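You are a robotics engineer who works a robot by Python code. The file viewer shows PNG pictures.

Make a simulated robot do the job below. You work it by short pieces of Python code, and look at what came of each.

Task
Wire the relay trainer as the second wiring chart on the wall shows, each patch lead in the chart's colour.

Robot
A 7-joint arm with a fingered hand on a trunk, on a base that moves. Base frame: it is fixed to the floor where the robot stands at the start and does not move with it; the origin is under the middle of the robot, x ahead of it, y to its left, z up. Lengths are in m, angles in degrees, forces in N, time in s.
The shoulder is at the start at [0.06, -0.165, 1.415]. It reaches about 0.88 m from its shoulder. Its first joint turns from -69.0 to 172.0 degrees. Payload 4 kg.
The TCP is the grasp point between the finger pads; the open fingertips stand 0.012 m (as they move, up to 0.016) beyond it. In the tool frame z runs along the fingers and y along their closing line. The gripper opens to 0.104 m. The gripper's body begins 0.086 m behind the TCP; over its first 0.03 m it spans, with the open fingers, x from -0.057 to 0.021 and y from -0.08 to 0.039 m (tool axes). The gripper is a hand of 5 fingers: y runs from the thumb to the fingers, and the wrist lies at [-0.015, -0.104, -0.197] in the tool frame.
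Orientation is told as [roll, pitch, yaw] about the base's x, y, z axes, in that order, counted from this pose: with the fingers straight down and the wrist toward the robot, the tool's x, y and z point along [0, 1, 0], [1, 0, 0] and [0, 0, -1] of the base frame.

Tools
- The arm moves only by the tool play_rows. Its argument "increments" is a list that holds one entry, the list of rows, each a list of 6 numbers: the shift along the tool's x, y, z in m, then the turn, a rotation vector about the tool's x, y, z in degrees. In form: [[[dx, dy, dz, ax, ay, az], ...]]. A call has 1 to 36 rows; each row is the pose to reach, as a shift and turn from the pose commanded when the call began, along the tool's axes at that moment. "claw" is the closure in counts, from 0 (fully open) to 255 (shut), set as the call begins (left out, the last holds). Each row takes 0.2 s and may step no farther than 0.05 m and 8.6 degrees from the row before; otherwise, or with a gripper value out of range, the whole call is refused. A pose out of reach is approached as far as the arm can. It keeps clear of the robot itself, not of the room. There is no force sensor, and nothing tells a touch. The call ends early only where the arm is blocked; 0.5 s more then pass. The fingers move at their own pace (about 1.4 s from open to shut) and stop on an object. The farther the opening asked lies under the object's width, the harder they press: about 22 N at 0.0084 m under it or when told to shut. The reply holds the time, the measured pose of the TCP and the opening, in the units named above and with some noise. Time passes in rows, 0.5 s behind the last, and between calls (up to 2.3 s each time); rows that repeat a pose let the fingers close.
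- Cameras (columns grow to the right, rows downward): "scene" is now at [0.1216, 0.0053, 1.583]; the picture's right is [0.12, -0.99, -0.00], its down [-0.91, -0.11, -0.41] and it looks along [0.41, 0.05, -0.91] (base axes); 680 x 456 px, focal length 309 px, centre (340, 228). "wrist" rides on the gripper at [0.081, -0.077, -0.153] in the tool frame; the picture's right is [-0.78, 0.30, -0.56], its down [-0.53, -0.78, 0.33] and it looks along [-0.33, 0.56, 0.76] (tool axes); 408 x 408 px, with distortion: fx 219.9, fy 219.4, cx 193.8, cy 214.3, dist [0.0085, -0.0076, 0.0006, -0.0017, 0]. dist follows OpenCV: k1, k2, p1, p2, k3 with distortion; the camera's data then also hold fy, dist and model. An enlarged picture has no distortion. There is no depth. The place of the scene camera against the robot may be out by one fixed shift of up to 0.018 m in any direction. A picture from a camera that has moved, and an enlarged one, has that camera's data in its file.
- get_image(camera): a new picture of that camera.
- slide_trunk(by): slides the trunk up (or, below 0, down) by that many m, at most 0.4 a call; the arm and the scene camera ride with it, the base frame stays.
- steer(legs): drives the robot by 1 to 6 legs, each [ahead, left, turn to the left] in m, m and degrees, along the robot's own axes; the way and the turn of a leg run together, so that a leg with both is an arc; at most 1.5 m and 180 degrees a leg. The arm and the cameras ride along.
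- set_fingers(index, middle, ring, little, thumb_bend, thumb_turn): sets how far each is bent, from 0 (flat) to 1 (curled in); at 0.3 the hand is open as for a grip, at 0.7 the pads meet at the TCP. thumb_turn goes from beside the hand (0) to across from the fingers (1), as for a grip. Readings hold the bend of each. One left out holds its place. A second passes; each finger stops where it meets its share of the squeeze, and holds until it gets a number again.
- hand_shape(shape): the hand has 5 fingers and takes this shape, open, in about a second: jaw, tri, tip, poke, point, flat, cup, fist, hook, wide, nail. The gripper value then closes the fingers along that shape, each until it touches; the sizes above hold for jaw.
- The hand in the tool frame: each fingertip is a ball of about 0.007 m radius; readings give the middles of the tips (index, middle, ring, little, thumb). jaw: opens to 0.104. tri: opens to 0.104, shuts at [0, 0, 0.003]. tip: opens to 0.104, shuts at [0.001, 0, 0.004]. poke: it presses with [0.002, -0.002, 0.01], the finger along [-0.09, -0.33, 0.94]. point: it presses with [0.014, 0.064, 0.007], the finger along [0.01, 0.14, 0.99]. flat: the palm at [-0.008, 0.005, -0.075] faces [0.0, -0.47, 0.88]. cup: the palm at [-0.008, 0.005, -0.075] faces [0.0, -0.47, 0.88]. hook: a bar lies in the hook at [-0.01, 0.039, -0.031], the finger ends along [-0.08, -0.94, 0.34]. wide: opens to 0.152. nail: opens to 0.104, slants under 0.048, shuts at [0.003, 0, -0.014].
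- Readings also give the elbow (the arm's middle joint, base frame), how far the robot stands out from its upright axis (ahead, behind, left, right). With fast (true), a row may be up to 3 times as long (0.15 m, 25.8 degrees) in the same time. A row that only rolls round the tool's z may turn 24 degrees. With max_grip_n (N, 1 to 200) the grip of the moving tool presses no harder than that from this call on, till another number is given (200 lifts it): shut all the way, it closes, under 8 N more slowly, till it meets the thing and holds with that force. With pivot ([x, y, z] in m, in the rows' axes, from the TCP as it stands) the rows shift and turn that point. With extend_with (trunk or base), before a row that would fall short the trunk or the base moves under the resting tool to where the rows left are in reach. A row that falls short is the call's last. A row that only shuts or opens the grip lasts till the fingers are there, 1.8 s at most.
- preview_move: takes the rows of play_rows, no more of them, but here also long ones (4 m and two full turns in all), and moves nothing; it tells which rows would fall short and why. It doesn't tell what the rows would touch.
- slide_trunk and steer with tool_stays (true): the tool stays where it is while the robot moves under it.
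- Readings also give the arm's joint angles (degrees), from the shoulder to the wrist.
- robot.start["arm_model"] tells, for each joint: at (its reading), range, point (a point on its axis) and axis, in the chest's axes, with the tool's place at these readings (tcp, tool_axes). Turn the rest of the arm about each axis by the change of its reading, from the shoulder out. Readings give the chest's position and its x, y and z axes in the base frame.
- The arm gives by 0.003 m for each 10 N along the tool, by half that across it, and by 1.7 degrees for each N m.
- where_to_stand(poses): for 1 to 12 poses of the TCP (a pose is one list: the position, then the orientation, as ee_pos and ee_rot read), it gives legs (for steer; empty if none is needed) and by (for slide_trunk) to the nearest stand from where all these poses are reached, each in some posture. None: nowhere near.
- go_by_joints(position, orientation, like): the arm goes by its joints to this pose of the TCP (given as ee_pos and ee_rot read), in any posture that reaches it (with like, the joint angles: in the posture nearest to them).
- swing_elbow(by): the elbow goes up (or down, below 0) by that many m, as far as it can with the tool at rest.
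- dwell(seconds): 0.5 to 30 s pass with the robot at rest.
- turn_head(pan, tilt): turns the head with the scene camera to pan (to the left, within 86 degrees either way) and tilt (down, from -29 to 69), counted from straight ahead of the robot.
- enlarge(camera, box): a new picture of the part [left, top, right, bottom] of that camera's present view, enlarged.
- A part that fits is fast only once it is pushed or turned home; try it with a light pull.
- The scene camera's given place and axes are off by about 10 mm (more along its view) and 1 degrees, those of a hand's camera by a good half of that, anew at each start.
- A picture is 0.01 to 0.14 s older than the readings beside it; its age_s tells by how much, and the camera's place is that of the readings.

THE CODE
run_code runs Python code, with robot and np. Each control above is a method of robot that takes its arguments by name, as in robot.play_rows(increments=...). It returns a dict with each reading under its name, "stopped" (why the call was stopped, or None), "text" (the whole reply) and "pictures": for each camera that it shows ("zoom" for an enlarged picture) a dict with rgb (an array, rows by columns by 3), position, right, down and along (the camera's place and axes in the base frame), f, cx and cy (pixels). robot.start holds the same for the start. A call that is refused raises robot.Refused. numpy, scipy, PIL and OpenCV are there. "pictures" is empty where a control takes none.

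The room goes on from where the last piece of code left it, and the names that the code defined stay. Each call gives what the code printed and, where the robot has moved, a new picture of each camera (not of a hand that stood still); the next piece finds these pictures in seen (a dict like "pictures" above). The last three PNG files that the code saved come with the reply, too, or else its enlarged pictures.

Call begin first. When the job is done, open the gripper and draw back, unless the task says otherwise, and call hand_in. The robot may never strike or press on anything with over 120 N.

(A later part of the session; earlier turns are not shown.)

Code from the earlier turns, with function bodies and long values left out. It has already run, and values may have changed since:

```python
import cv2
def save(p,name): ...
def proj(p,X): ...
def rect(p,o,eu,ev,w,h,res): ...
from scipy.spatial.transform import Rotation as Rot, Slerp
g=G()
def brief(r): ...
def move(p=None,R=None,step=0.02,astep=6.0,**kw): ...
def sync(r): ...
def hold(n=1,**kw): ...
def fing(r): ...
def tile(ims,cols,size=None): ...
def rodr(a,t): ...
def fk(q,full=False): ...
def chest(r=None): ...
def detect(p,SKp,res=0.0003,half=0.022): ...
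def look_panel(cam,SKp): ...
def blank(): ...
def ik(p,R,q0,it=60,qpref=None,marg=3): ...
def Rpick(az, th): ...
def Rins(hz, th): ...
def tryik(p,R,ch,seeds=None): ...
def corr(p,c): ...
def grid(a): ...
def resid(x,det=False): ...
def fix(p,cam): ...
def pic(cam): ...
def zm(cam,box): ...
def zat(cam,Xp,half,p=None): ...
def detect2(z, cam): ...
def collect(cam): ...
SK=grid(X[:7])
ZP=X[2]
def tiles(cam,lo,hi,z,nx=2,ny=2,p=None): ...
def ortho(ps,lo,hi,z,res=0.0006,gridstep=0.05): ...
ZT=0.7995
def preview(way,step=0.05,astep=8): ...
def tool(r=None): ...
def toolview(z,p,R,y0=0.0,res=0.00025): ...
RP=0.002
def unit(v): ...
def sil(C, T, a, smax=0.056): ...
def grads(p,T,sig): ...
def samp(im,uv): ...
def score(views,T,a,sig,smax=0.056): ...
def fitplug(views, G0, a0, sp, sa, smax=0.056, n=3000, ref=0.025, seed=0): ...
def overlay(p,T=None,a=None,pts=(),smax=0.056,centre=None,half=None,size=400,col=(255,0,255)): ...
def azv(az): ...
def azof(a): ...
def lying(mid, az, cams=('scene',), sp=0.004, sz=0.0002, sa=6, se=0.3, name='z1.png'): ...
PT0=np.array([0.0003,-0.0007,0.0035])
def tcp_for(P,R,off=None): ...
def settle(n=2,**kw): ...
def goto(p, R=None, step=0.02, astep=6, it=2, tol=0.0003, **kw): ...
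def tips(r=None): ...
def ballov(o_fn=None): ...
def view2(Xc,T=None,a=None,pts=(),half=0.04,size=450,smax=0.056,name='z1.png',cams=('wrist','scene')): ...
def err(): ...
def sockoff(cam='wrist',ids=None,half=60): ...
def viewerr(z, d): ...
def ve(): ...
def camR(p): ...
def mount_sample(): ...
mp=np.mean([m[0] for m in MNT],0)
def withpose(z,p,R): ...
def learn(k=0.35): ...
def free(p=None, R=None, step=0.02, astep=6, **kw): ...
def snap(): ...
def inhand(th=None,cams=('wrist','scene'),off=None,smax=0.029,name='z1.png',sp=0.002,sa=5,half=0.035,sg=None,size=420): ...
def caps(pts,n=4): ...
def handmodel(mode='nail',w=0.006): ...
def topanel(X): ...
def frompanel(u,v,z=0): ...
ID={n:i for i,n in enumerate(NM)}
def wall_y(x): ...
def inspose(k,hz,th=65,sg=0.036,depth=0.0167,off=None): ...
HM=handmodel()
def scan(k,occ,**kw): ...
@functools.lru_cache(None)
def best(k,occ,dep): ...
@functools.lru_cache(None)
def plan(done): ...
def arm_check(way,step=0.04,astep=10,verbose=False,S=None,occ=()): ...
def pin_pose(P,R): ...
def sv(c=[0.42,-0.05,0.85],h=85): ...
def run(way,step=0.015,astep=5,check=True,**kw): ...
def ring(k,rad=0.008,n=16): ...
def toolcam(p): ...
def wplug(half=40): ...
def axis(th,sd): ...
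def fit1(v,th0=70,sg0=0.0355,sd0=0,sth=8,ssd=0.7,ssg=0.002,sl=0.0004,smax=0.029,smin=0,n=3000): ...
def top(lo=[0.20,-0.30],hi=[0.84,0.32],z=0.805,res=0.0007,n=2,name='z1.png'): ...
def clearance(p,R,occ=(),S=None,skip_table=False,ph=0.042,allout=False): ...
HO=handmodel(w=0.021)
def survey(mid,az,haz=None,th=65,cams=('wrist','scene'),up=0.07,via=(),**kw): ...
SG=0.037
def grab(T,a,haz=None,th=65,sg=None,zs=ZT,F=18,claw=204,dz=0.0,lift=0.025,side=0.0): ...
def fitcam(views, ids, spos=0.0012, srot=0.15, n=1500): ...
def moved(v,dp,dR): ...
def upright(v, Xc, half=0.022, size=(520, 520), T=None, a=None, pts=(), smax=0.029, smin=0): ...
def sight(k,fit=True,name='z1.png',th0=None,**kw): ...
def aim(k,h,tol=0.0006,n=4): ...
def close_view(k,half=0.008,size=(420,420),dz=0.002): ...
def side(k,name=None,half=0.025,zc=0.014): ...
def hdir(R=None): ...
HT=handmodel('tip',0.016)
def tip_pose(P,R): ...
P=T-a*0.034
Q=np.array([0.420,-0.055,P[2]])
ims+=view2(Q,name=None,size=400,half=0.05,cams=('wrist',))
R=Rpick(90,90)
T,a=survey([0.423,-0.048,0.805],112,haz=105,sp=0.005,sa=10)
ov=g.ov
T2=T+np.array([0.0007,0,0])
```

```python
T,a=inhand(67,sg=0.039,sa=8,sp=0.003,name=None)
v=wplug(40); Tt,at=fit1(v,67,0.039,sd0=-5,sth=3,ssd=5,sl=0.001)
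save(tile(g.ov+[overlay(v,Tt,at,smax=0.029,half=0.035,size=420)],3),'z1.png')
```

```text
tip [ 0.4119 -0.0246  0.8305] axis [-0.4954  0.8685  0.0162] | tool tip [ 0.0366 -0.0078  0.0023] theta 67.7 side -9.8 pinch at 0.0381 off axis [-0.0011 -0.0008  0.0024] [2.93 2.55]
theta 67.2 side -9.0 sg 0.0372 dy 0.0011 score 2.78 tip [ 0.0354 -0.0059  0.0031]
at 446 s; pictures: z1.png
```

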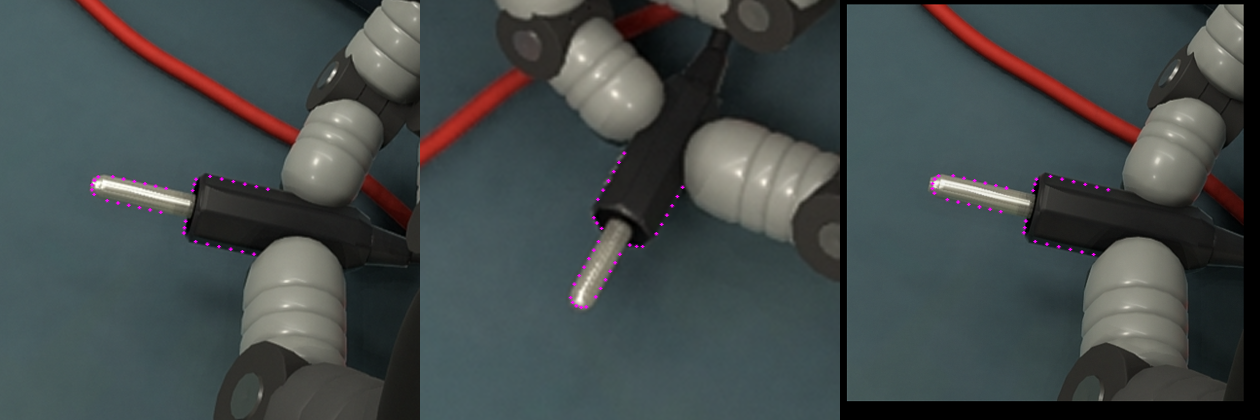

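```python
def putdown(P,R,zs=ZT):
    P=np.array([P[0],P[1],zs+0.0092])
    move(*pin_pose(P+[0,0,0.012],R),step=0.008); move(*pin_pose(P,R),step=0.004)
    r=hold(4,claw=204); move(g.p+[0,0,0.02],step=0.007)
R=Rpick(95,66)
putdown([0.426,-0.068],R)
r=free(*pin_pose([0.415,-0.10,0.865],R))
T,a=lying([0.424,-0.061,0.805],105,('wrist','scene'),sz=0.0005,sp=0.003,sa=8)
```

```text
tip [ 0.4059 -0.035   0.8067] pinch [ 0.4251 -0.0666  0.8067] az 121.2 el -0.0 [2.03 2.23]
at 452 s; pictures: scene, wrist, z1.png
```

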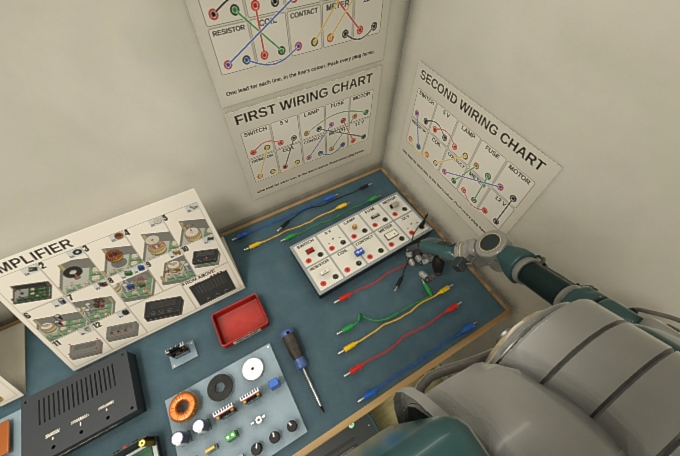

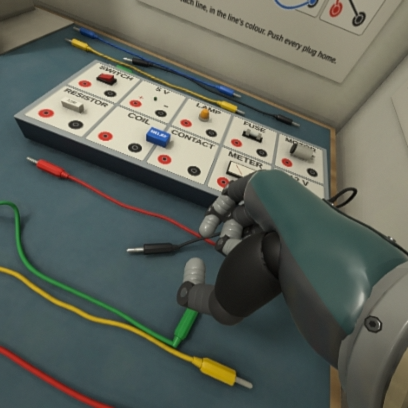

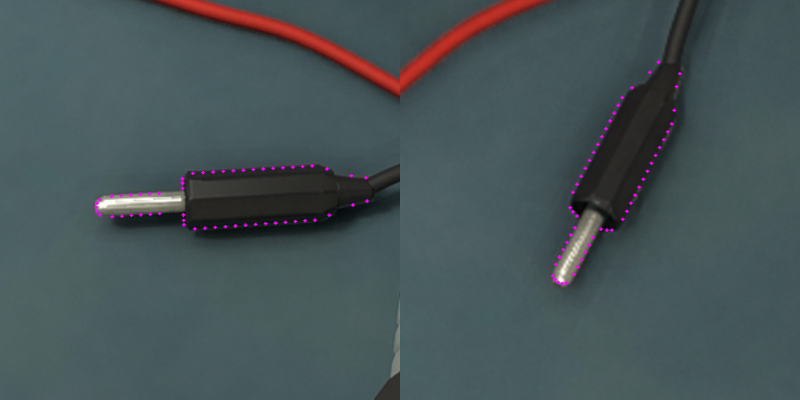

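```python
SG=0.036
def grab(T,a,haz=None,th=65,sg=None,zs=ZT,F=18,claw=204,dz=0.0,lift=0.025,side=0.0,stereo=True,minclear=0.002):
    sg=sg or SG
    R=Rpick(azof(a) if haz is None else haz,th); P=T-a*sg+R[:,1]*(0.0012+side); P[2]=zs+0.0080+dz
    cl=clearance(*pin_pose(P,R),g.occ,handmodel(w=0.104*(1-claw/255)),True,allout=True); print('clear',cl)
    if cl[0][1]<minclear*1000: raise RuntimeError('no room')
    run([pin_pose(P+[0,0,0.035],R)],0.02,claw=claw,max_grip_n=5)
    free(*pin_pose(P+[0,0,0.010],R),step=0.01)
    move(*pin_pose(P,R),step=0.004); hold(1); print('down',err())
    ims=view2(P,name=None,size=300,half=0.035,cams=('wrist',))
    r=hold(1,claw=255,max_grip_n=5); r=hold(3); print('shut',err(),r['grip_width'])
    r=move(g.p+[0,0,0.012],step=0.006); r=hold(4,claw=255,max_grip_n=10); r=hold(4,claw=255,max_grip_n=F)
    r=move(g.p+[0,0,lift-0.012],step=0.007); r=hold(1); learn(); print('width',r['grip_width'],r['fingertips'][0],r['fingertips'][4])
    v=wplug(40); g.Tt,g.at=fit1(v,th,sg,sth=2,ssd=5,sl=0.001)
    g.sd=float(np.degrees(np.arcsin(g.at[1]))); g.Gt=g.Tt-g.at*0.025
    ims.append(overlay(v,g.Tt,g.at,smax=0.029,half=0.035,size=300))
    if stereo:
        k=(g.Tt,g.at,g.Gt); inhand(name=None,size=300); ims.append(g.ov[1]); g.st=(g.Tt,g.at); g.Tt,g.at,g.Gt=k
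    save(tile(ims,3),'z1.png')
grab(T,a,123,th=66)
```

```text
clear [('box', 5, 47), ('wall', 24, 69), ('meter', 36, 46), ('relay', 63, 7)]
down (array([ 0.2, -0.5,  0.6]), array([-0.2,  0.3,  0.1]))
shut (array([0.4, 0.2, 0.8]), array([-0.2,  0.1,  0. ])) 0.0067
width 0.0041 [0.0036, 0.0081, -0.0134] [0.0023, -0.013, -0.0152]
theta 64.9 side -4.9 sg 0.0355 dy 0.0001 score 2.84 tip [ 0.0337 -0.0042  0.0039]
tip [ 0.4013 -0.0365  0.8302] axis [-0.6211  0.7834 -0.0226] | tool tip [ 0.0363 -0.0065  0.0006] theta 64.6 side -5.3 pinch at 0.0369 off axis [ 0.0002 -0.0026 -0.0009] [2.92 2.55]
at 462 s; pictures: scene, wrist, z1.png
```

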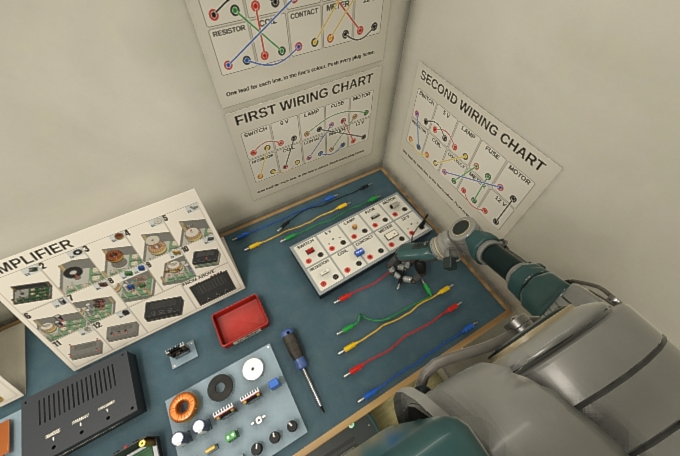

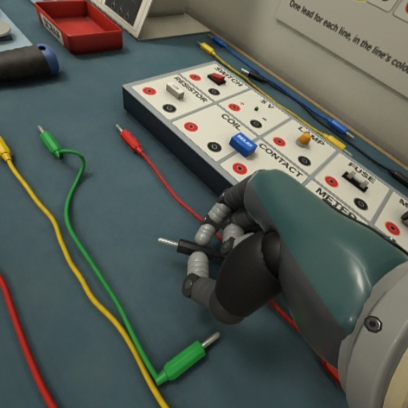

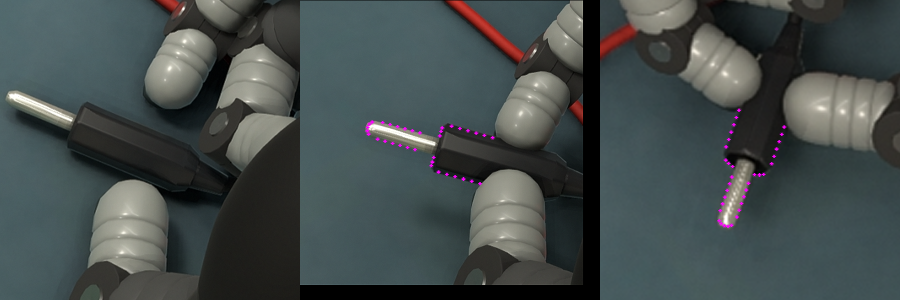

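```python
PC=np.array([0.0028,-0.0021,-0.0132]); PIN=0.0165; RB=0.00545
def track(v=None,sth=7):
    v=v or wplug(40)
    g.Tt,g.at=fit1(v,float(np.degrees(np.arctan2(g.at[0],g.at[2]))),float((g.Tt-PC)@g.at),sd0=g.sd,sth=sth,ssd=0.7); return v
v=wplug(40); g.Tt,g.at=fit1(v,65,0.0355,sth=1,ssd=5,sl=0.001); g.sd=float(np.degrees(np.arcsin(g.at[1])))
def Rup(h,th=65,sd=0.0):
    a1=axis(th,sd); a0=axis(th,0); rv=np.cross(a1,a0)
    return Rins(h,th)@Rot.from_rotvec(rv*(np.arcsin(np.linalg.norm(rv))/max(np.linalg.norm(rv),1e-9))).as_matrix()
R=Rup(-55,64,g.sd*0.5)
way=[pin_pose([0.44,-0.075,0.885],Rpick(105,75)),pin_pose([0.47,-0.09,0.925],Rpick(100,115)),pin_pose([0.53,-0.12,0.93],R)]
arm_check(way,occ=g.occ); r=run(way,0.01); brief(r); ims=[]; sv([0.54,-0.14,0.85],50); ims.append(pic('wrist'))
way=[pin_pose(SK[9]+[-0.01,0.03,0.085],R),pin_pose(SK[9]+[0,0,0.056],R)]
arm_check(way,occ=g.occ); r=run(way,0.008); brief(r); track()
save(tile(ims,2),'z1.png')
```

```text
theta 65.0 side -5.5 sg 0.0350 dy 0.0000 score 2.79 tip [ 0.0344 -0.0054  0.0015]
ik True q end [-20.  27.   6.  92. -40. -10.   0.] elbow-wall 0.134 worst (0.0253, 'box', 48, array([ 0.43 , -0.066,  0.835]))
t 468.2 pos [0.5382, -0.1328, 0.9279] rot [-64.2, -2.6, 34.7] w 0.004 q [-19.7, 25.9, 6.9, 92.7, -35.7, -10.0, -5.9] elb [0.0454, -0.0127, 1.1189] stop None
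ik True q end [  2.  28.   7.  60. -36.   7.  -7.] elbow-wall 0.246 worst (0.025, 'B9', 19, array([ 0.62 , -0.217,  0.887]))
t 472.6 pos [0.6187, -0.2155, 0.8839] rot [-64.2, -2.6, 34.7] w 0.004 q [1.8, 27.7, 7.2, 60.3, -35.8, 6.2, -8.6] elb [0.1604, -0.0213, 1.1131] stop None
theta 69.1 side -5.1 sg 0.0351 dy -0.0002 score 3.87 tip [ 0.0355 -0.0054 -0.0007]
at 473 s; pictures: scene, wrist, z1.png
```

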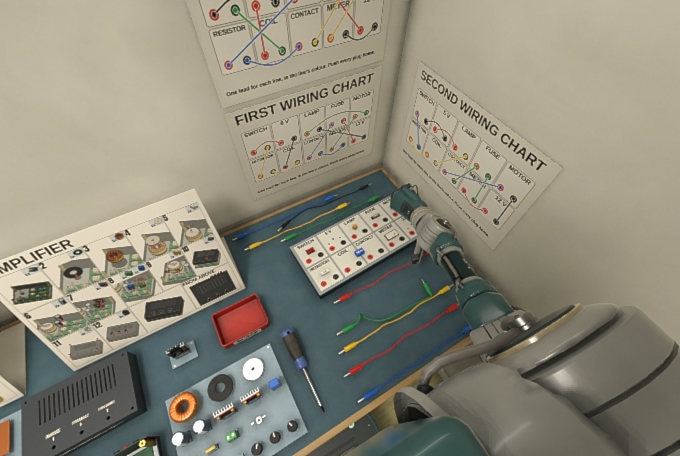

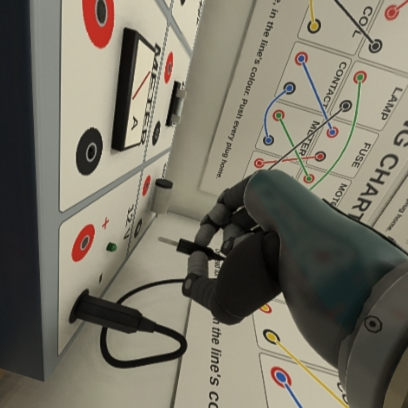

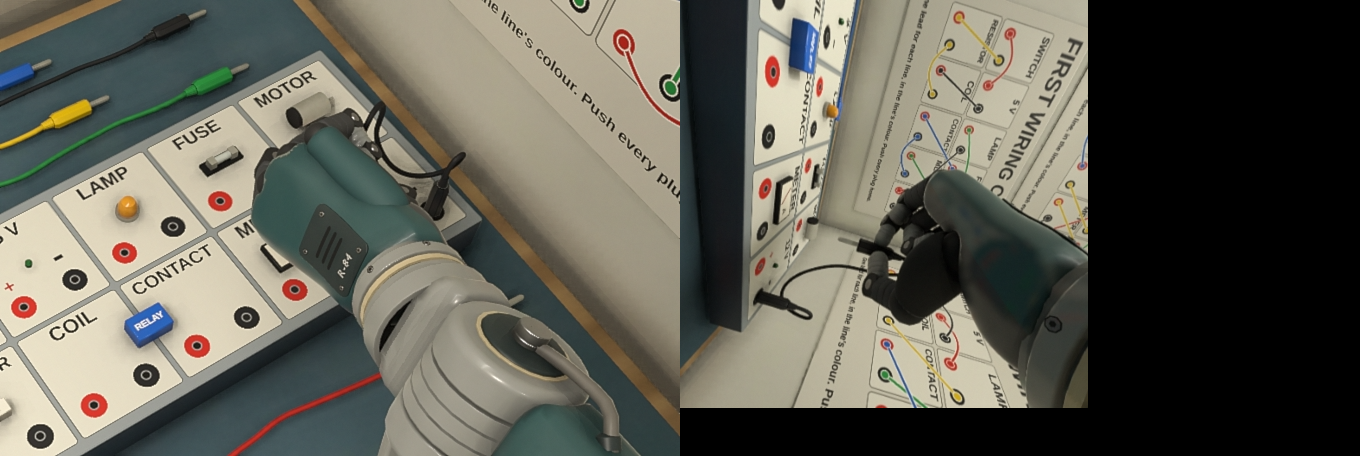

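```python
def sil(C,T,a,smax=0.056,smin=0.0):
    v=unit(T-a*0.02-C); n=unit(np.cross(a,v)); m=np.cross(v,n)
    m=m*np.sign((m*a).sum(-1,keepdims=True))
    b=np.cross(a,n); b=b*np.sign((b*m).sum(-1,keepdims=True)+1e-9)
    P=[];N=[];Wt=[]
    def side_(s,r,w=1):
        if s>smax or s<smin: return
        for sg in (1,-1): P.append(T-a*s+sg*r*n);N.append(sg*n);Wt.append(w)
    for s in np.arange(0.003,0.0145 if smin else 0.0125,0.0018): side_(s,RP)
    for s in np.arange(PIN+0.002,PIN+0.0265,0.002): side_(s,RB)
    side_(PIN+0.029,0.0047,.7)
    for s,r in ((PIN+0.034,0.003),(PIN+0.037,0.0024)): side_(s,r,.7)
    if smin<=0:
        for t in np.radians([-50,-25,0,25,50]):
            d=m*np.cos(t)+n*np.sin(t); P.append(T-a*0.0019+0.0019*d);N.append(d);Wt.append(1)
    k=np.abs((b*m).sum(-1,keepdims=True))
    for t in np.radians([-60,-45,-30,30,45,60]):
        P.append(T-a*PIN+0.0050*(b*np.cos(t)+n*np.sin(t)));N.append(unit(m*np.cos(t)+n*np.sin(t)*k));Wt.append(1.5)
    return np.stack(P,1),np.stack(N,1),np.array(Wt,float)
def score(views,T,a,sig,smax=0.056):
    tot=0
    for p in views:
        P,N,Wt=sil(p['position'],T,a,p.get('smax',smax),g.smin)
        uv=proj(p,P); d=unit(proj(p,P+N*0.0005)-uv)
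        gx,gy=grads(p,T[0],sig)
        GX,GY=samp(gx,uv),samp(gy,uv)
        e=np.linalg.norm(GX*d[...,:1]+GY*d[...,1:],axis=-1)-0.7*np.linalg.norm(GX*d[...,1:]-GY*d[...,:1],axis=-1)
        e=np.sqrt(np.maximum(e,0)+1)-1
        tot=tot+(e*Wt).sum(1)/Wt.sum()*p.get('wt',1)
    return tot/sum(p.get('wt',1) for p in views)
g.smin=0.0
import io,contextlib
def qsight(k,smin=0.0,**kw):
    g.smin=smin; b=io.StringIO()
    try:
        with contextlib.redirect_stdout(b): sight(k,name=None,**{'sd0':g.sd,'sth':4,'smax':min(0.029,float((g.Tt-PC)@g.at)-0.006),**kw})
    finally: g.smin=0.0
    e=(g.Tw-SK[ID[k]])*1000; g.log=b.getvalue()
    print('  %s tip: away %.1f right %.1f up %.1f | th %.1f sg %.1f | tilt away %.1f right %.1f | lag %.1f | %s'%(k,e@g.dv,e@g.sv,e[2],np.degrees(np.arctan2(g.at[0],g.at[2])),1000*(g.Tt-PC)@g.at,np.degrees(g.aw@g.dv),np.degrees(g.aw@g.sv),1000*(g.tp-g.p)[2],g.log.split('score')[1][:5] if 'score' in g.log else ''))
def aim(k,h=0.0025,away=0.0,tol=0.0007,n=5):
    S=SK[ID[k]]
    for i in range(n):
        e=S+[0,0,h]+g.dv*away-g.Tw
        if abs(e@g.sv)<tol and abs(e@g.dv)<tol and abs(e[2])<0.0013: return True
        move(g.p+e*(1.0 if np.linalg.norm(e)>0.002 else 0.7),step=0.005); hold(1); qsight(k)
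    return False
def poke(k,depth=0.003,away=0.0):
    S=SK[ID[k]]; e=S+g.dv*away-g.Tw
    move(g.p+np.r_[e[:2]*0.5,e[2]-depth],step=0.0017); hold(1); qsight(k,smin=0.007)
    return (S-g.Tw)[2]
qsight('T9'); print(g.log)
print(aim('T9',0.007,n=1)); print(aim('T9')); ims=[cv2.resize(g.im,(420,420)),close_view('T9')]
d=poke('T9'); ims+=[cv2.resize(g.im,(420,420)),close_view('T9')]
save(tile(ims,4),'z1.png')
```

```text
T9 tip: away -3.1 right 2.9 up 18.6 | th 68.8 sg 35.2 | tilt away -5.2 right -0.0 | lag -0.9 |  4.05
theta 68.8 side -5.0 sg 0.0352 dy -0.0002 score 4.05 tip [ 0.0355 -0.0054 -0.0005]
cam corr [ 0.  -1.2 -0.1] [0.11 0.04 0.16] {'T9': 0.68, 'B7': 0.58, 'B8': 0.63, 'T6': 0.71}
tip-socket mm: away -3.1 right 2.9 up 18.6 | tilt of pin: away -5.2 right -0.0 | tool vs cmd [-0.1 -1.2 -0.9] cam height 0.040

  T9 tip: away 1.1 right -1.1 up 8.0 | th 70.2 sg 35.1 | tilt away -6.5 right -0.7 | lag -0.1 |  3.98
False
  T9 tip: away -1.6 right 0.5 up 3.4 | th 71.2 sg 35.0 | tilt away -7.4 right -1.0 | lag 0.6 |  3.92
  T9 tip: away -1.0 right -0.1 up 2.6 | th 71.4 sg 35.0 | tilt away -7.5 right -1.2 | lag 0.5 |  4.07
  T9 tip: away -0.1 right 0.5 up 2.4 | th 70.6 sg 35.0 | tilt away -6.8 right -0.7 | lag 0.4 |  4.14
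True
  T9 tip: away 0.2 right -0.1 up 0.9 | th 72.1 sg 33.3 | tilt away -8.2 right -1.2 | lag 2.5 |  4.44
at 479 s; pictures: scene, wrist, z1.png
```

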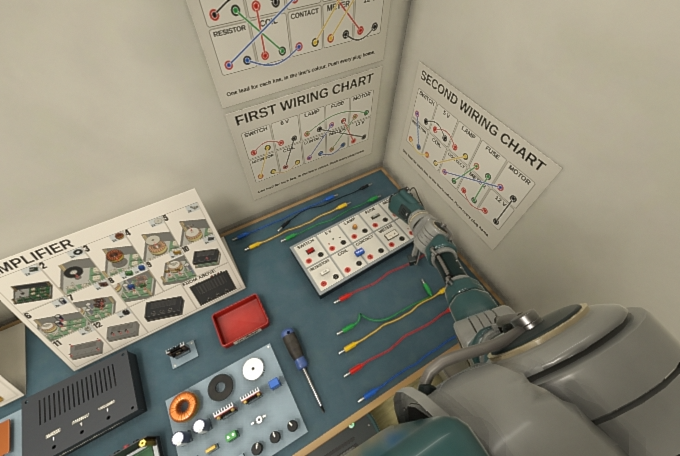

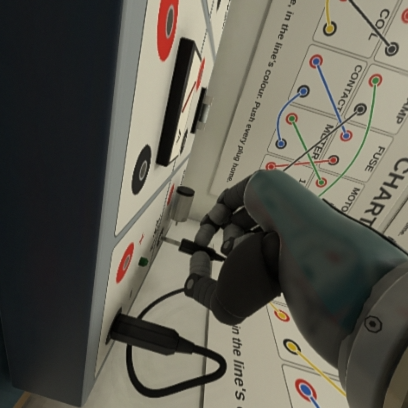

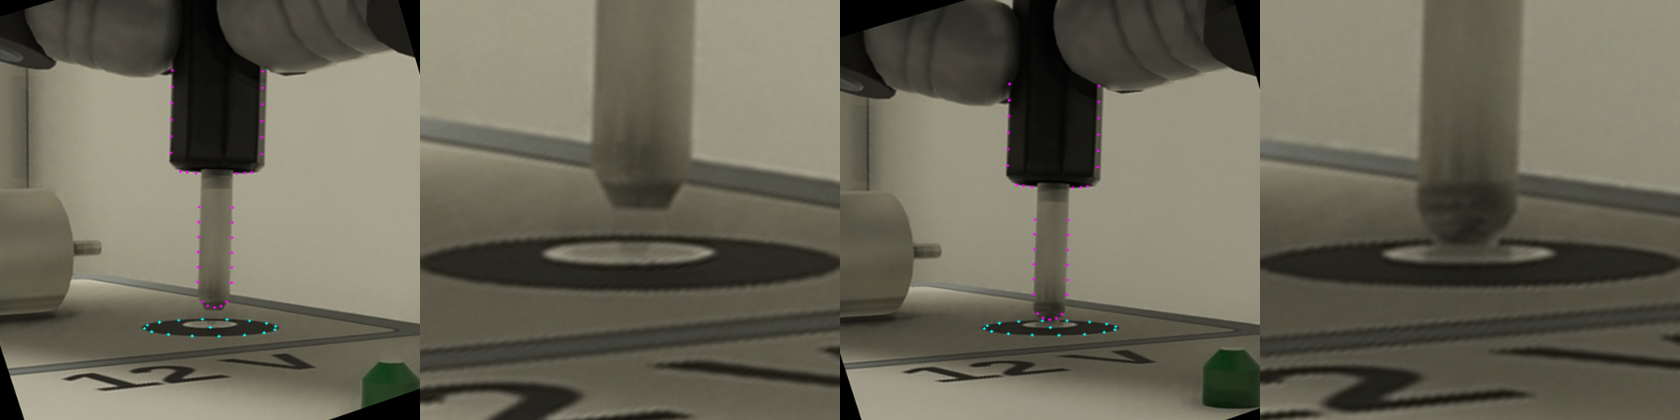

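```python
move(g.p+[0,0,0.006],step=0.003); hold(1)
_sil=sil
def sil(C,T,a,smax=0.056,smin=0.0):
    P,N,Wt=_sil(C,T,a,smax,smin)
    F=T-a*PIN; v=unit(F-C); n=unit(np.cross(a,v)); m=np.cross(v,n); m=m*np.sign((m*a).sum(-1,keepdims=True))
    near=np.cross(a,n); near=-near*np.sign((near*v).sum(-1,keepdims=True))
    vis=((a*v).sum(-1,keepdims=True)<0)
    ex=[F+n*x+near*np.where(vis,np.sqrt(0.002**2-x*x),0.0047) for x in (-0.001,0,0.001)]
    return np.concatenate([P,np.stack(ex,1)],1),np.concatenate([N,np.stack([m]*3,1)],1),np.r_[Wt,[2.5]*3]
def delta(at=None,Tt=None):
    at=g.at if at is None else at; Tt=g.Tt if Tt is None else Tt
    return -np.degrees(np.arcsin(at@unit(Tt-at*PIN-mp)))
ims=[]
for i in range(3):
    v=wplug(34); Tt,at=fit1(v,67,0.034,sd0=-3,sth=6,ssd=4,sl=0.0006,smax=0.027); print('delta',delta(at,Tt))
    ims.append(overlay(v,Tt,at,smax=0.027,centre=Tt-at*PIN,half=0.009,size=420))
save(tile(ims,3),'z1.png')
```

```text
theta 69.5 side -2.1 sg 0.0345 dy -0.0005 score 3.94 tip [ 0.0351 -0.0039 -0.0011]
delta 3.429401923152638
theta 69.3 side -2.2 sg 0.0345 dy -0.0005 score 4.11 tip [ 0.0351 -0.0039 -0.001 ]
delta 3.2543440089469264
theta 69.3 side -2.1 sg 0.0345 dy -0.0005 score 3.97 tip [ 0.0351 -0.0039 -0.001 ]
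delta 3.1974925748938112
at 480 s; pictures: scene, wrist, z1.png
```

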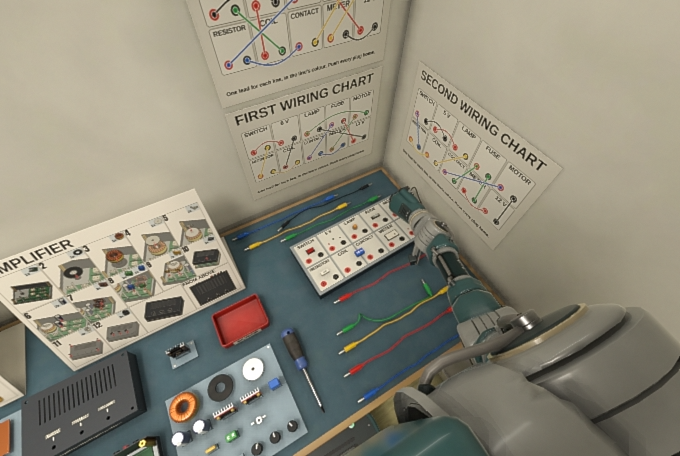

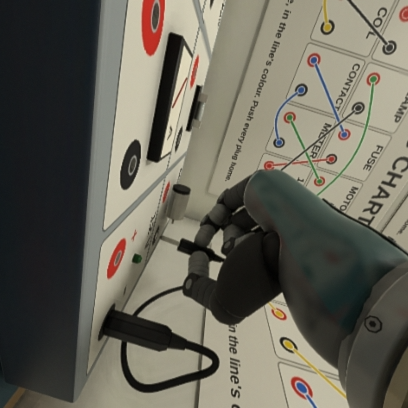

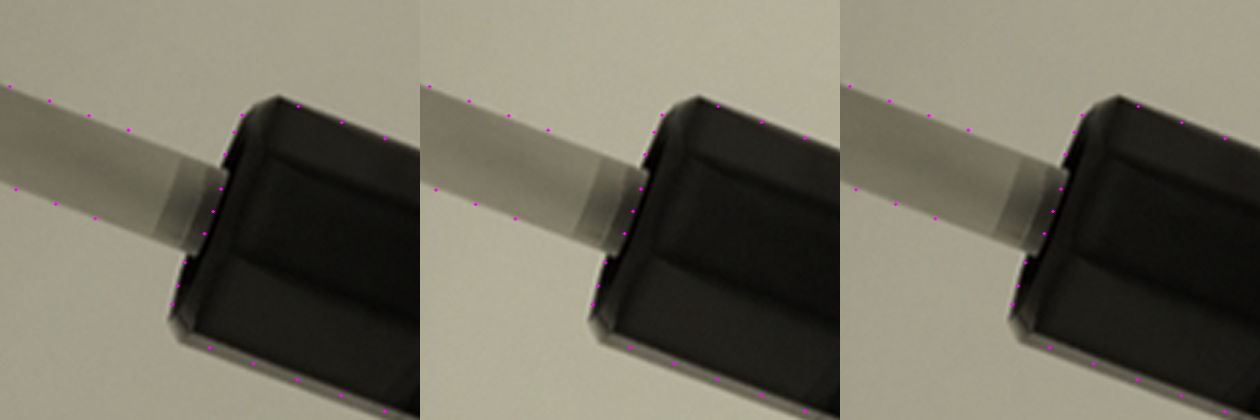

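```python
sil=_sil
PC=np.array([0.0017,-0.0012,-0.0113]); PIN=0.0167; RB=0.0055
g.Tt=PC+g.at*0.0345
qsight('T9'); print(aim('T9')); ims=[close_view('T9')]
d=poke('T9',0.0022); ims+=[cv2.resize(g.im,(420,420)),close_view('T9')]
save(tile(ims,3),'z1.png')
```

```text
T9 tip: away 0.6 right 0.2 up 3.6 | th 74.8 sg 34.8 | tilt away -10.5 right -2.6 | lag 0.1 |  4.16
True
  T9 tip: away 0.9 right 0.1 up 0.9 | th 74.7 sg 33.3 | tilt away -10.9 right -2.6 | lag 1.7 |  4.77
at 482 s; pictures: scene, wrist, z1.png
```

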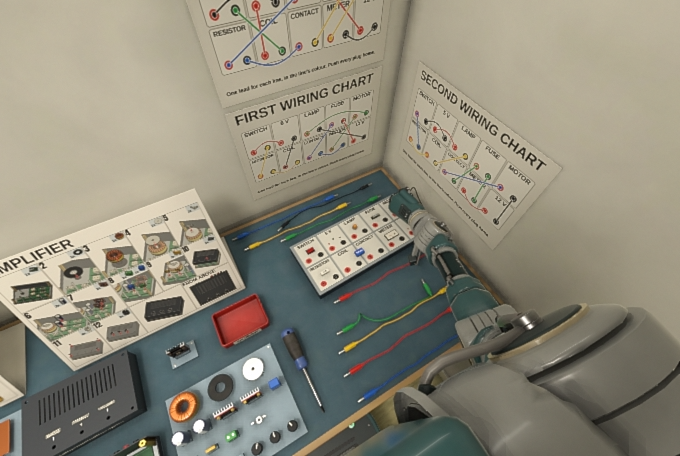

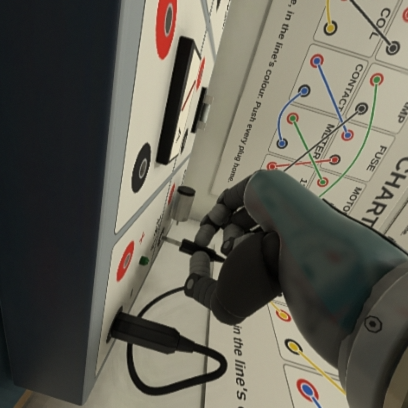

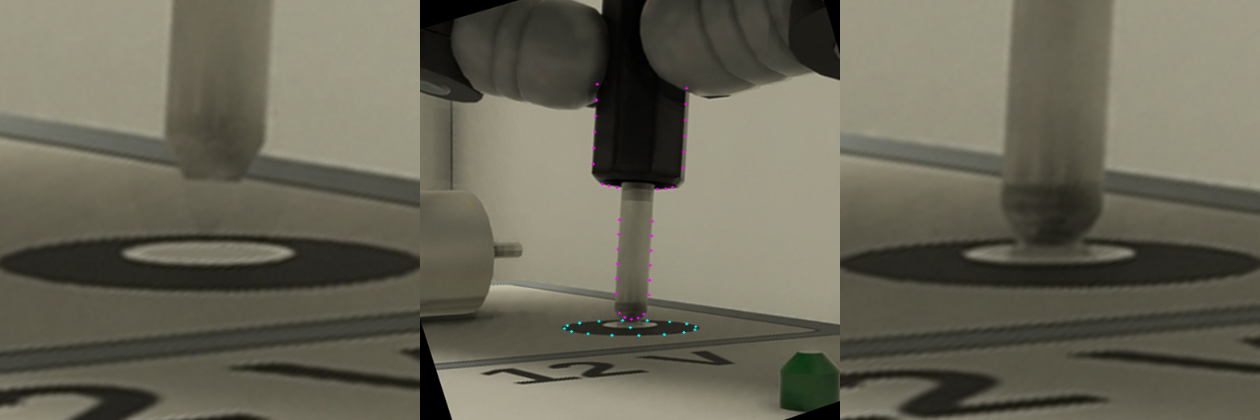

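```python
move(g.p+[0,0,0.005],step=0.003); hold(1); qsight('T9')
print(aim('T9',away=-0.0025)); ims=[close_view('T9')]
d=poke('T9',0.0025,away=-0.0025); ims+=[cv2.resize(g.im,(420,420)),close_view('T9')]
save(tile(ims,3),'z1.png')
```

```text
T9 tip: away -1.6 right -1.3 up 2.6 | th 78.2 sg 34.8 | tilt away -13.7 right -4.5 | lag -0.6 |  4.05
  T9 tip: away -2.6 right -0.3 up 3.0 | th 78.7 sg 34.8 | tilt away -14.3 right -4.6 | lag -0.2 |  3.98
True
  T9 tip: away -2.4 right -0.3 up -2.4 | th 78.4 sg 34.4 | tilt away -14.4 right -3.6 | lag -0.5 |  4.72
at 487 s; pictures: scene, wrist, z1.png
```

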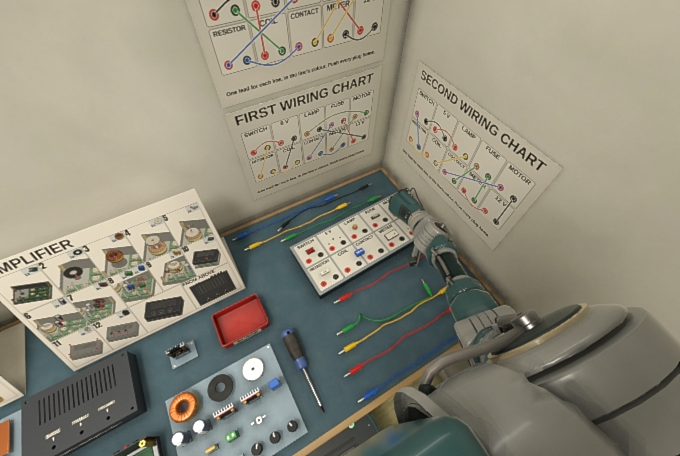

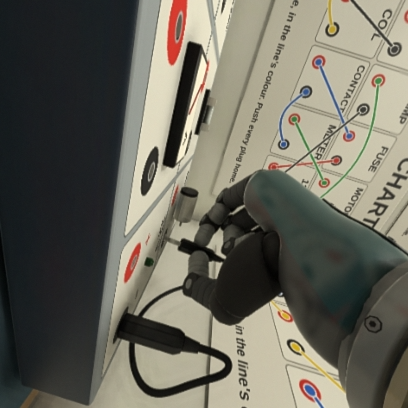

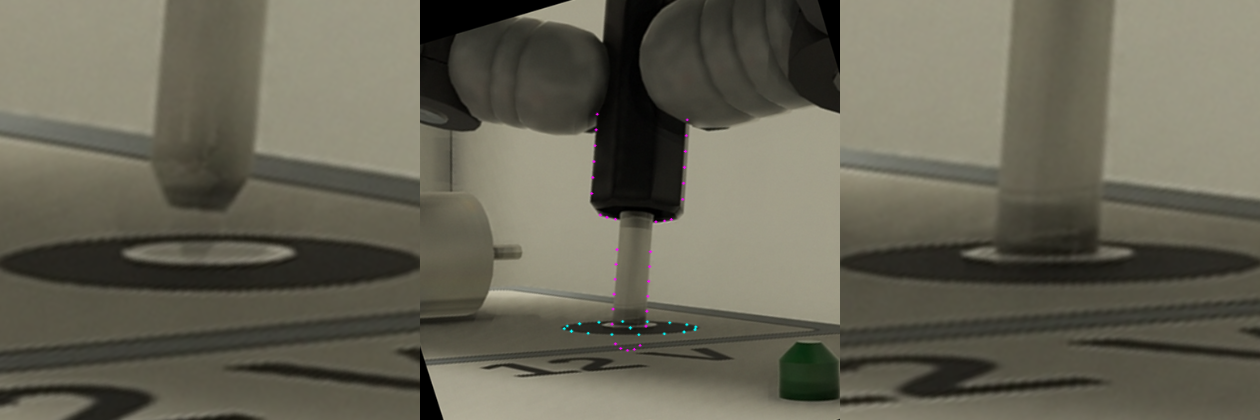

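```python
print(g.log)
def faceview(v=None,Tt=None,at=None,half=0.007,size=560):
    v=v or wplug(34); Tt=g.Tt if Tt is None else Tt; at=g.at if at is None else at
    F=Tt-at*PIN; d=unit(F-mp); ev=unit(at-d*(at@d)); eu=np.cross(ev,d); res=2*half/size
    return rect(v,F-eu*half-ev*half,eu,ev,size,size,res),res
im,res=faceview(); print(delta())
im2=np.clip(255*(im/255.)**0.6,0,255).astype(np.uint8)
for y in range(0,560,40): cv2.line(im2,(0,y),(8,y),(255,255,0),1)
save(im2,'z1.png')
L=np.log(im[...,1].astype(float)+8)
for x in (-4,-3.3,-2.7,-1,0,1,2.7,3.3,4):
    c=int(280+x*40); pr=L[:,c-3:c+4].mean(1); gq=np.gradient(cv2.GaussianBlur(pr[:,None],(0,0),3)[:,0]); print(x,(np.argmax(gq)-280)/40)
```

```text
theta 78.4 side -5.5 sg 0.0344 dy -0.0003 score 4.72 tip [ 0.0352 -0.0048 -0.0044]
cam corr [-0.4 -1.6 -0.8] [0.04 0.06 0.17] {'T9': 0.51, 'T6': 0.49, 'B7': 0.71, 'T7': 0.64, 'T8': 0.6, 'B8': 0.67}
tip-socket mm: away -2.4 right -0.3 up -2.4 | tilt of pin: away -14.4 right -3.6 | tool vs cmd [ 0.7 -1.6 -0.5] cam height 0.018

13.213369524116686
-4 0.225
-3.3 0.8
-2.7 0.85
-1 -0.125
0 -0.15
1 -0.1
2.7 1.0
3.3 0.875
4 0.75
at 487 s; pictures: z1.png
```

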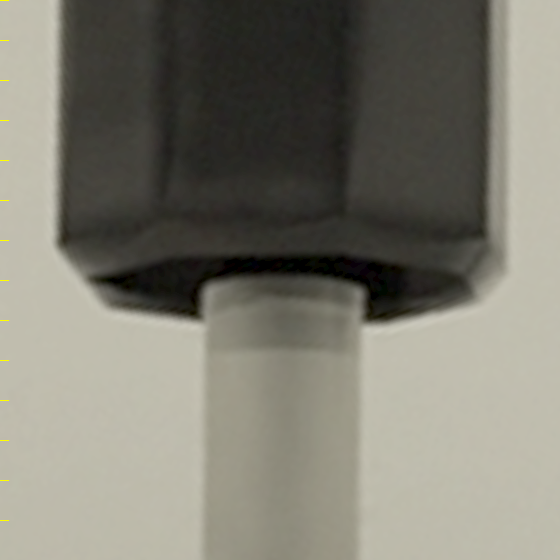

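```python
def notch(v,Tt,at):
    im,res=faceview(v,Tt,at,0.007,560)
    L=np.log(im.astype(np.float32)+8); ys={}
    for x in (-2.9,-2.6,-0.8,0,0.8,2.6,2.9):
        c=int(280+x*40); pr=L[:,c-4:c+5].mean(1); gq=np.gradient(cv2.GaussianBlur(pr[:,None,:],(1,0),0,sigmaY=3)[:,0,:] if False else np.stack([np.convolve(pr[:,j],cv2.getGaussianKernel(19,3)[:,0],'same') for j in range(3)],1),axis=0)
        m=np.linalg.norm(np.maximum(gq,0),axis=1); m[:200]=0; m[370:]=0
        ys[x]=(np.argmax(m)-280)/40
    out=[(ys[-2.9]+ys[-2.6])/2,(ys[2.6]+ys[2.9])/2]; top_=np.median([ys[-0.8],ys[0],ys[0.8]])
    g.face=im
    if abs(out[0]-out[1])>0.45: return None,ys
    return float(np.degrees(np.arcsin(np.clip((np.mean(out)-top_)/6.1,-1,1)))),ys
def setdelta(dm):
    sg=float((g.Tt-PC)@g.at); P0=g.Tt-g.at*sg; vd=unit(g.Tt-g.at*PIN-mp)
    ray_=unit(g.Tt-mp); best=None
    for s in np.arange(-0.012,0.012,0.0001):
        T=g.Tt+ray_*s; a=unit(T-P0); e=abs(delta(a,T)-dm)
        if best is None or e<best[0]: best=(e,T,a)
    g.Tt,g.at=best[1],best[2]; g.sd=float(np.degrees(np.arcsin(g.at[1])))
def relean(k=None,v=None):
    v=v or toolcam(g.v); dm,ys=notch(v,g.Tt,g.at); d0=delta()
    if dm is not None and 1.0<dm<25 and abs(dm-d0)<9:
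        setdelta(dm)
        if k: g.Tw=g.tp+g.tR@g.Tt; g.aw=g.tR@g.at
    print('  lean: model %.1f seen %s -> th %.1f sd %.1f'%(d0,None if dm is None else round(dm,1),np.degrees(np.arctan2(g.at[0],g.at[2])),g.sd), ('away %.1f'%(1000*(g.Tw-SK[ID[k]])@g.dv)) if k else '')
    return dm
def pose_delta(p,R):
    # command so that the tool, as located by sight, goes to p,R
    dR=R@g.tR.T; return g.p+(p-g.tp),dR@g.R
def stand(k,h,depth,th=64):
    sg=float((g.Tt-PC)@g.at); P0=g.Tt-g.at*sg
    R=Rup(h,th,g.sd); S=SK[ID[k]]
    off=(g.Tw-S); off[2]=0
    p=S+off*0.3+[0,0,sg-depth]-R@P0
    print('  clear',clearance(p,R,g.occ,HM,allout=True))
    pc,Rc=pose_delta(p,R); move(pc,Rc,step=0.0015,astep=1.5,tol=0.012); hold(1)
    g.at=axis(th,g.sd); g.Tt=P0+g.at*sg
    qsight(k,smin=min(0.014,depth+0.003),sth=2,ssg=0.002)
relean('T9')
stand('T9',-55,0.0045); ims=[cv2.resize(g.im,(420,420))]
move(g.p+[0,0,-0.005],step=0.0015,tol=0.012); hold(1); qsight('T9',smin=0.011,sth=2); ims.append(cv2.resize(g.im,(420,420)))
save(tile(ims,2),'z1.png')
```

```text
lean: model 13.2 seen 9.8 -> th 75.2 sd -4.0 away -0.3
  clear [('motor', 6, 2), ('B9', 10, 19), ('box', 20, 12), ('led2', 27, 18)]
  T9 tip: away -0.1 right 0.1 up -4.0 | th 64.1 sg 34.5 | tilt away 0.1 right -0.1 | lag 0.4 |  5.06
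  T9 tip: away -0.6 right 0.0 up -7.9 | th 64.3 sg 33.7 | tilt away -0.4 right 0.3 | lag 0.7 |  5.34
at 490 s; pictures: scene, wrist, z1.png
```

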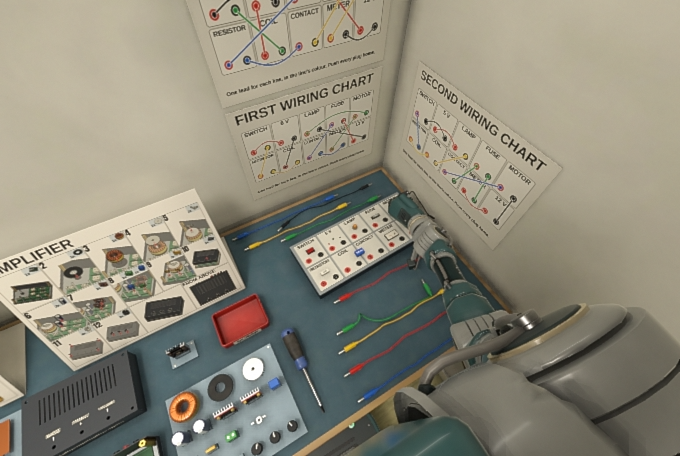

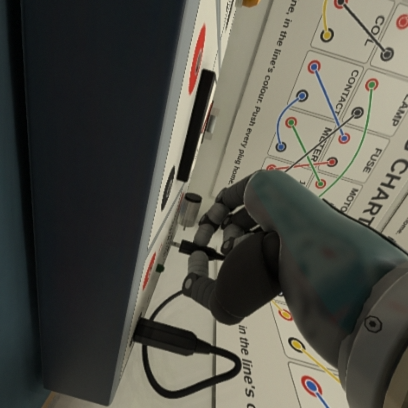

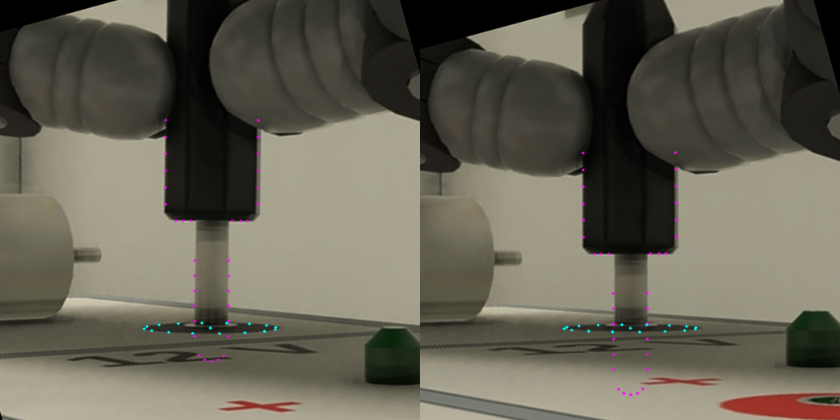

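```python
def gapfit(k,v=None):
    # gap between the body's front face and the panel, for a plug standing in socket k
    S=SK[ID[k]]; v=v or g.v; gaps=np.arange(-0.001,0.016,0.0001)
    best=(-1,)
    for lat in np.arange(-0.001,0.00101,0.00025):
        T=S+g.sv*lat+np.outer(gaps-PIN,[0,0,1.]); a=np.tile([0,0,-1.],(len(gaps),1))
        g.smin=0.0165
        try: s=score([v],T,a,0.0002,0.044)
        finally: g.smin=0
        if s.max()>best[0]: best=(s.max(),gaps[s.argmax()])
    return best[1]
def locate(k):
    b=io.StringIO()
    with contextlib.redirect_stdout(b): sight(k,fit=False,name=None)
    g.log=b.getvalue()
def press(k,gap,lag=0.006):
    S=SK[ID[k]]; h=hdir()
    r=hold(4,claw=212); locate(k)
    p=S+h*0.0025+[0,0,gap+0.0385]-g.tR@PC
    move(g.p+(p-g.tp),step=0.004); hold(1); locate(k)
    e=p-g.tp
    if np.linalg.norm(e)>0.0012: move(g.p+e*0.8); hold(1); locate(k)
    print('  press start offset',((g.tp-p)*1000).round(1))
    ims=[side(k,half=0.03,zc=0.022)]
    z0=(g.tp+g.tR@PC)[2]-ZP
    hold(1,claw=255,max_grip_n=6); hold(3); hold(3,claw=255,max_grip_n=15)
    ims.append(side(k,half=0.03,zc=0.022))
    move(g.p+[0,0,0.0365-lag-z0],step=0.0015,tol=0.013); hold(2); print('  pressed',err())
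    ims.append(side(k,half=0.03,zc=0.022))
    move(g.p+[0,0,lag+0.002],step=0.003,tol=0.013); hold(4,claw=204); locate(k)
    ims.append(upright(zat('wrist',S,34),S+[0,0,0.004],0.012,(400,400)))
    return ims
move(g.p+[0,0,-0.0015],step=0.0015,tol=0.012); hold(1); qsight('T9',smin=0.012,sth=2)
gap=(g.Tw-SK[9])[2]+PIN; print('gap',gap)
ims=press('T9',gap); save(tile(ims,4),'z1.png')
```

```text
T9 tip: away -2.3 right 0.2 up -9.0 | th 66.2 sg 33.3 | tilt away -2.1 right -0.9 | lag 0.5 |  5.27
gap 0.007663070162488968
  press start offset [-0.1 -0.  -0.9]
  pressed (array([ 1.2, -0. ,  7.2]), array([ 0.1, -0.3, -0.1]))
at 506 s; pictures: scene, wrist, z1.png
```

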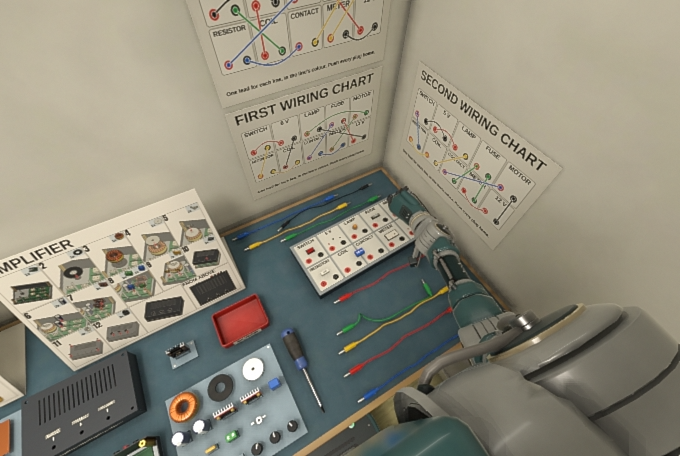

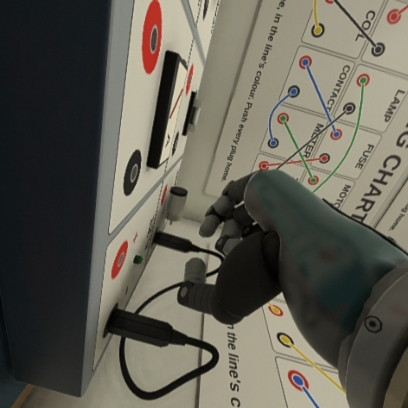

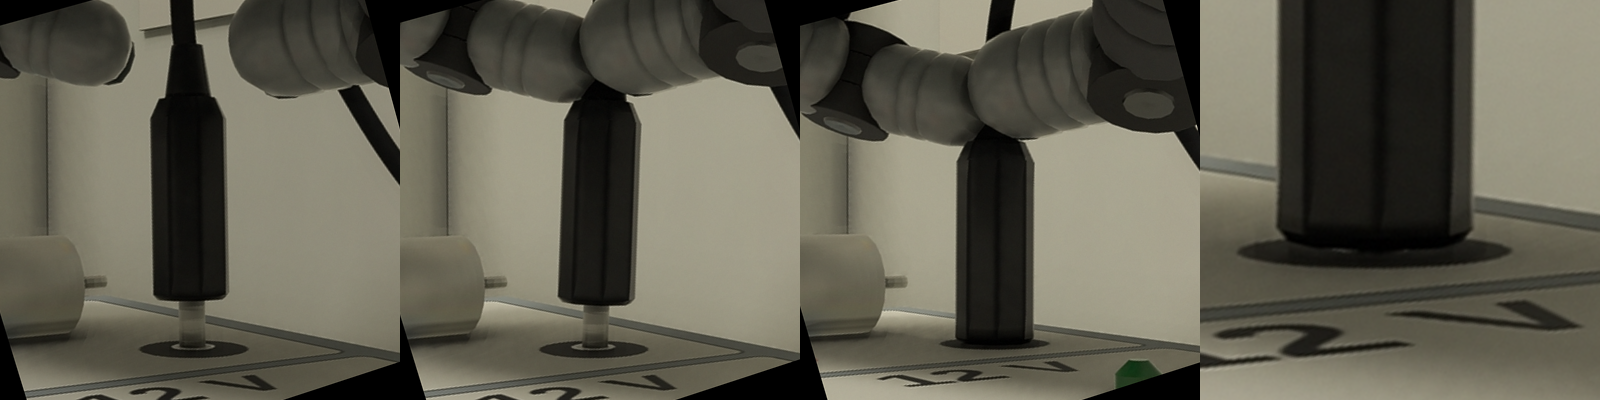

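```python
g.occ.append('T9')
def retreat(back=0.04):
    free(g.p-hdir()*back+[0,0,0.004],step=0.01)
    free(g.p-hdir()*0.03+[0,0,0.06],step=0.015)
retreat()
way=[pin_pose([0.46,-0.02,0.95],Rpick(90,100)),pin_pose([0.43,0.04,0.88],Rpick(90,75))]
arm_check(way,occ=g.occ); r=run(way,0.025); brief(r)
T,a=lying([0.456,0.096,0.805],91,('wrist','scene'),sz=0.0005,sp=0.002,name=None); ov=g.ov
def drag(T,a,way,sg=0.033,dz=0.0,squeeze=True,haz=None,roll=0.0,claw=214):
    def RR(az): return Rot.from_rotvec(azv(az)*np.radians(roll)).as_matrix()@Rpick(az,90)
    P=T-a*sg; P[2]=0.8098+dz; R=RR(azof(a) if haz is None else haz)
    print('clear',clearance(*tip_pose(P,R),g.occ,HT,True,allout=True))
    if clearance(*tip_pose(P,R),g.occ,HT,True)[0]<0.001: raise RuntimeError('no room')
    robot.hand_shape(shape='tip'); hold(3,claw=claw,max_grip_n=5)
    run([tip_pose(P+[0,0,0.05],R),tip_pose(P+[0,0,0.012],R)],0.02)
    move(*tip_pose(P,R),step=0.004); hold(1); print(err())
    if squeeze: r=hold(4,claw=235); print(r['grip_width'])
    ims=view2(P,name=None,size=330,half=0.05,cams=('wrist',))
    for Q,az in way:
        Q=np.array([Q[0],Q[1],P[2]+0.0005]); move(*tip_pose(Q,RR(az)),step=0.005); hold(1); print(err(),g.r['grip_width'])
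        ims+=view2(Q,name=None,size=330,half=0.05,cams=('wrist',))
    hold(3,claw=claw); free(g.p+[0,0,0.04],step=0.01)
    return ims
for roll in (0,-10,-20,10):
    R=Rot.from_rotvec(a*np.radians(roll)).as_matrix()@Rpick(azof(a),90); P=T-a*0.033; P[2]=0.8098
    print(roll,clearance(*tip_pose(P,R),g.occ,HT,False,allout=True))
save(tile(ov+[top([0.33,0.0],[0.53,0.25],res=0.0005,n=1,name=None)],3),'z1.png')
```

```text
ik True q end [-27.  35.  -0. 104.  43. -36.   7.] elbow-wall 0.223 worst (0.051, 'box', 3, array([0.43 , 0.041, 0.865]))
t 514.5 pos [0.4327, 0.0415, 0.8659] rot [15.2, -0.1, 0.0] w 0.0215 q [-26.6, 35.4, -0.9, 104.1, 42.7, -35.9, 7.5] elb [0.0255, -0.0599, 1.1547] stop None
tip [0.4555 0.1262 0.8064] pinch [0.4561 0.0902 0.8064] az 90.8 el -0.0 [3.67 3.72]
0 [('box', -7, 5), ('table', 1, 0), ('res', 31, 7), ('relay', 56, 48)]
-10 [('box', -4, 5), ('table', -1, 12), ('res', 38, 7), ('relay', 64, 48)]
-20 [('table', -3, 12), ('box', 2, 5), ('res', 47, 6), ('relay', 73, 48)]
10 [('box', -11, 6), ('table', -1, 0), ('res', 24, 9), ('relay', 47, 47)]
at 515 s; pictures: scene, wrist, z1.png
```

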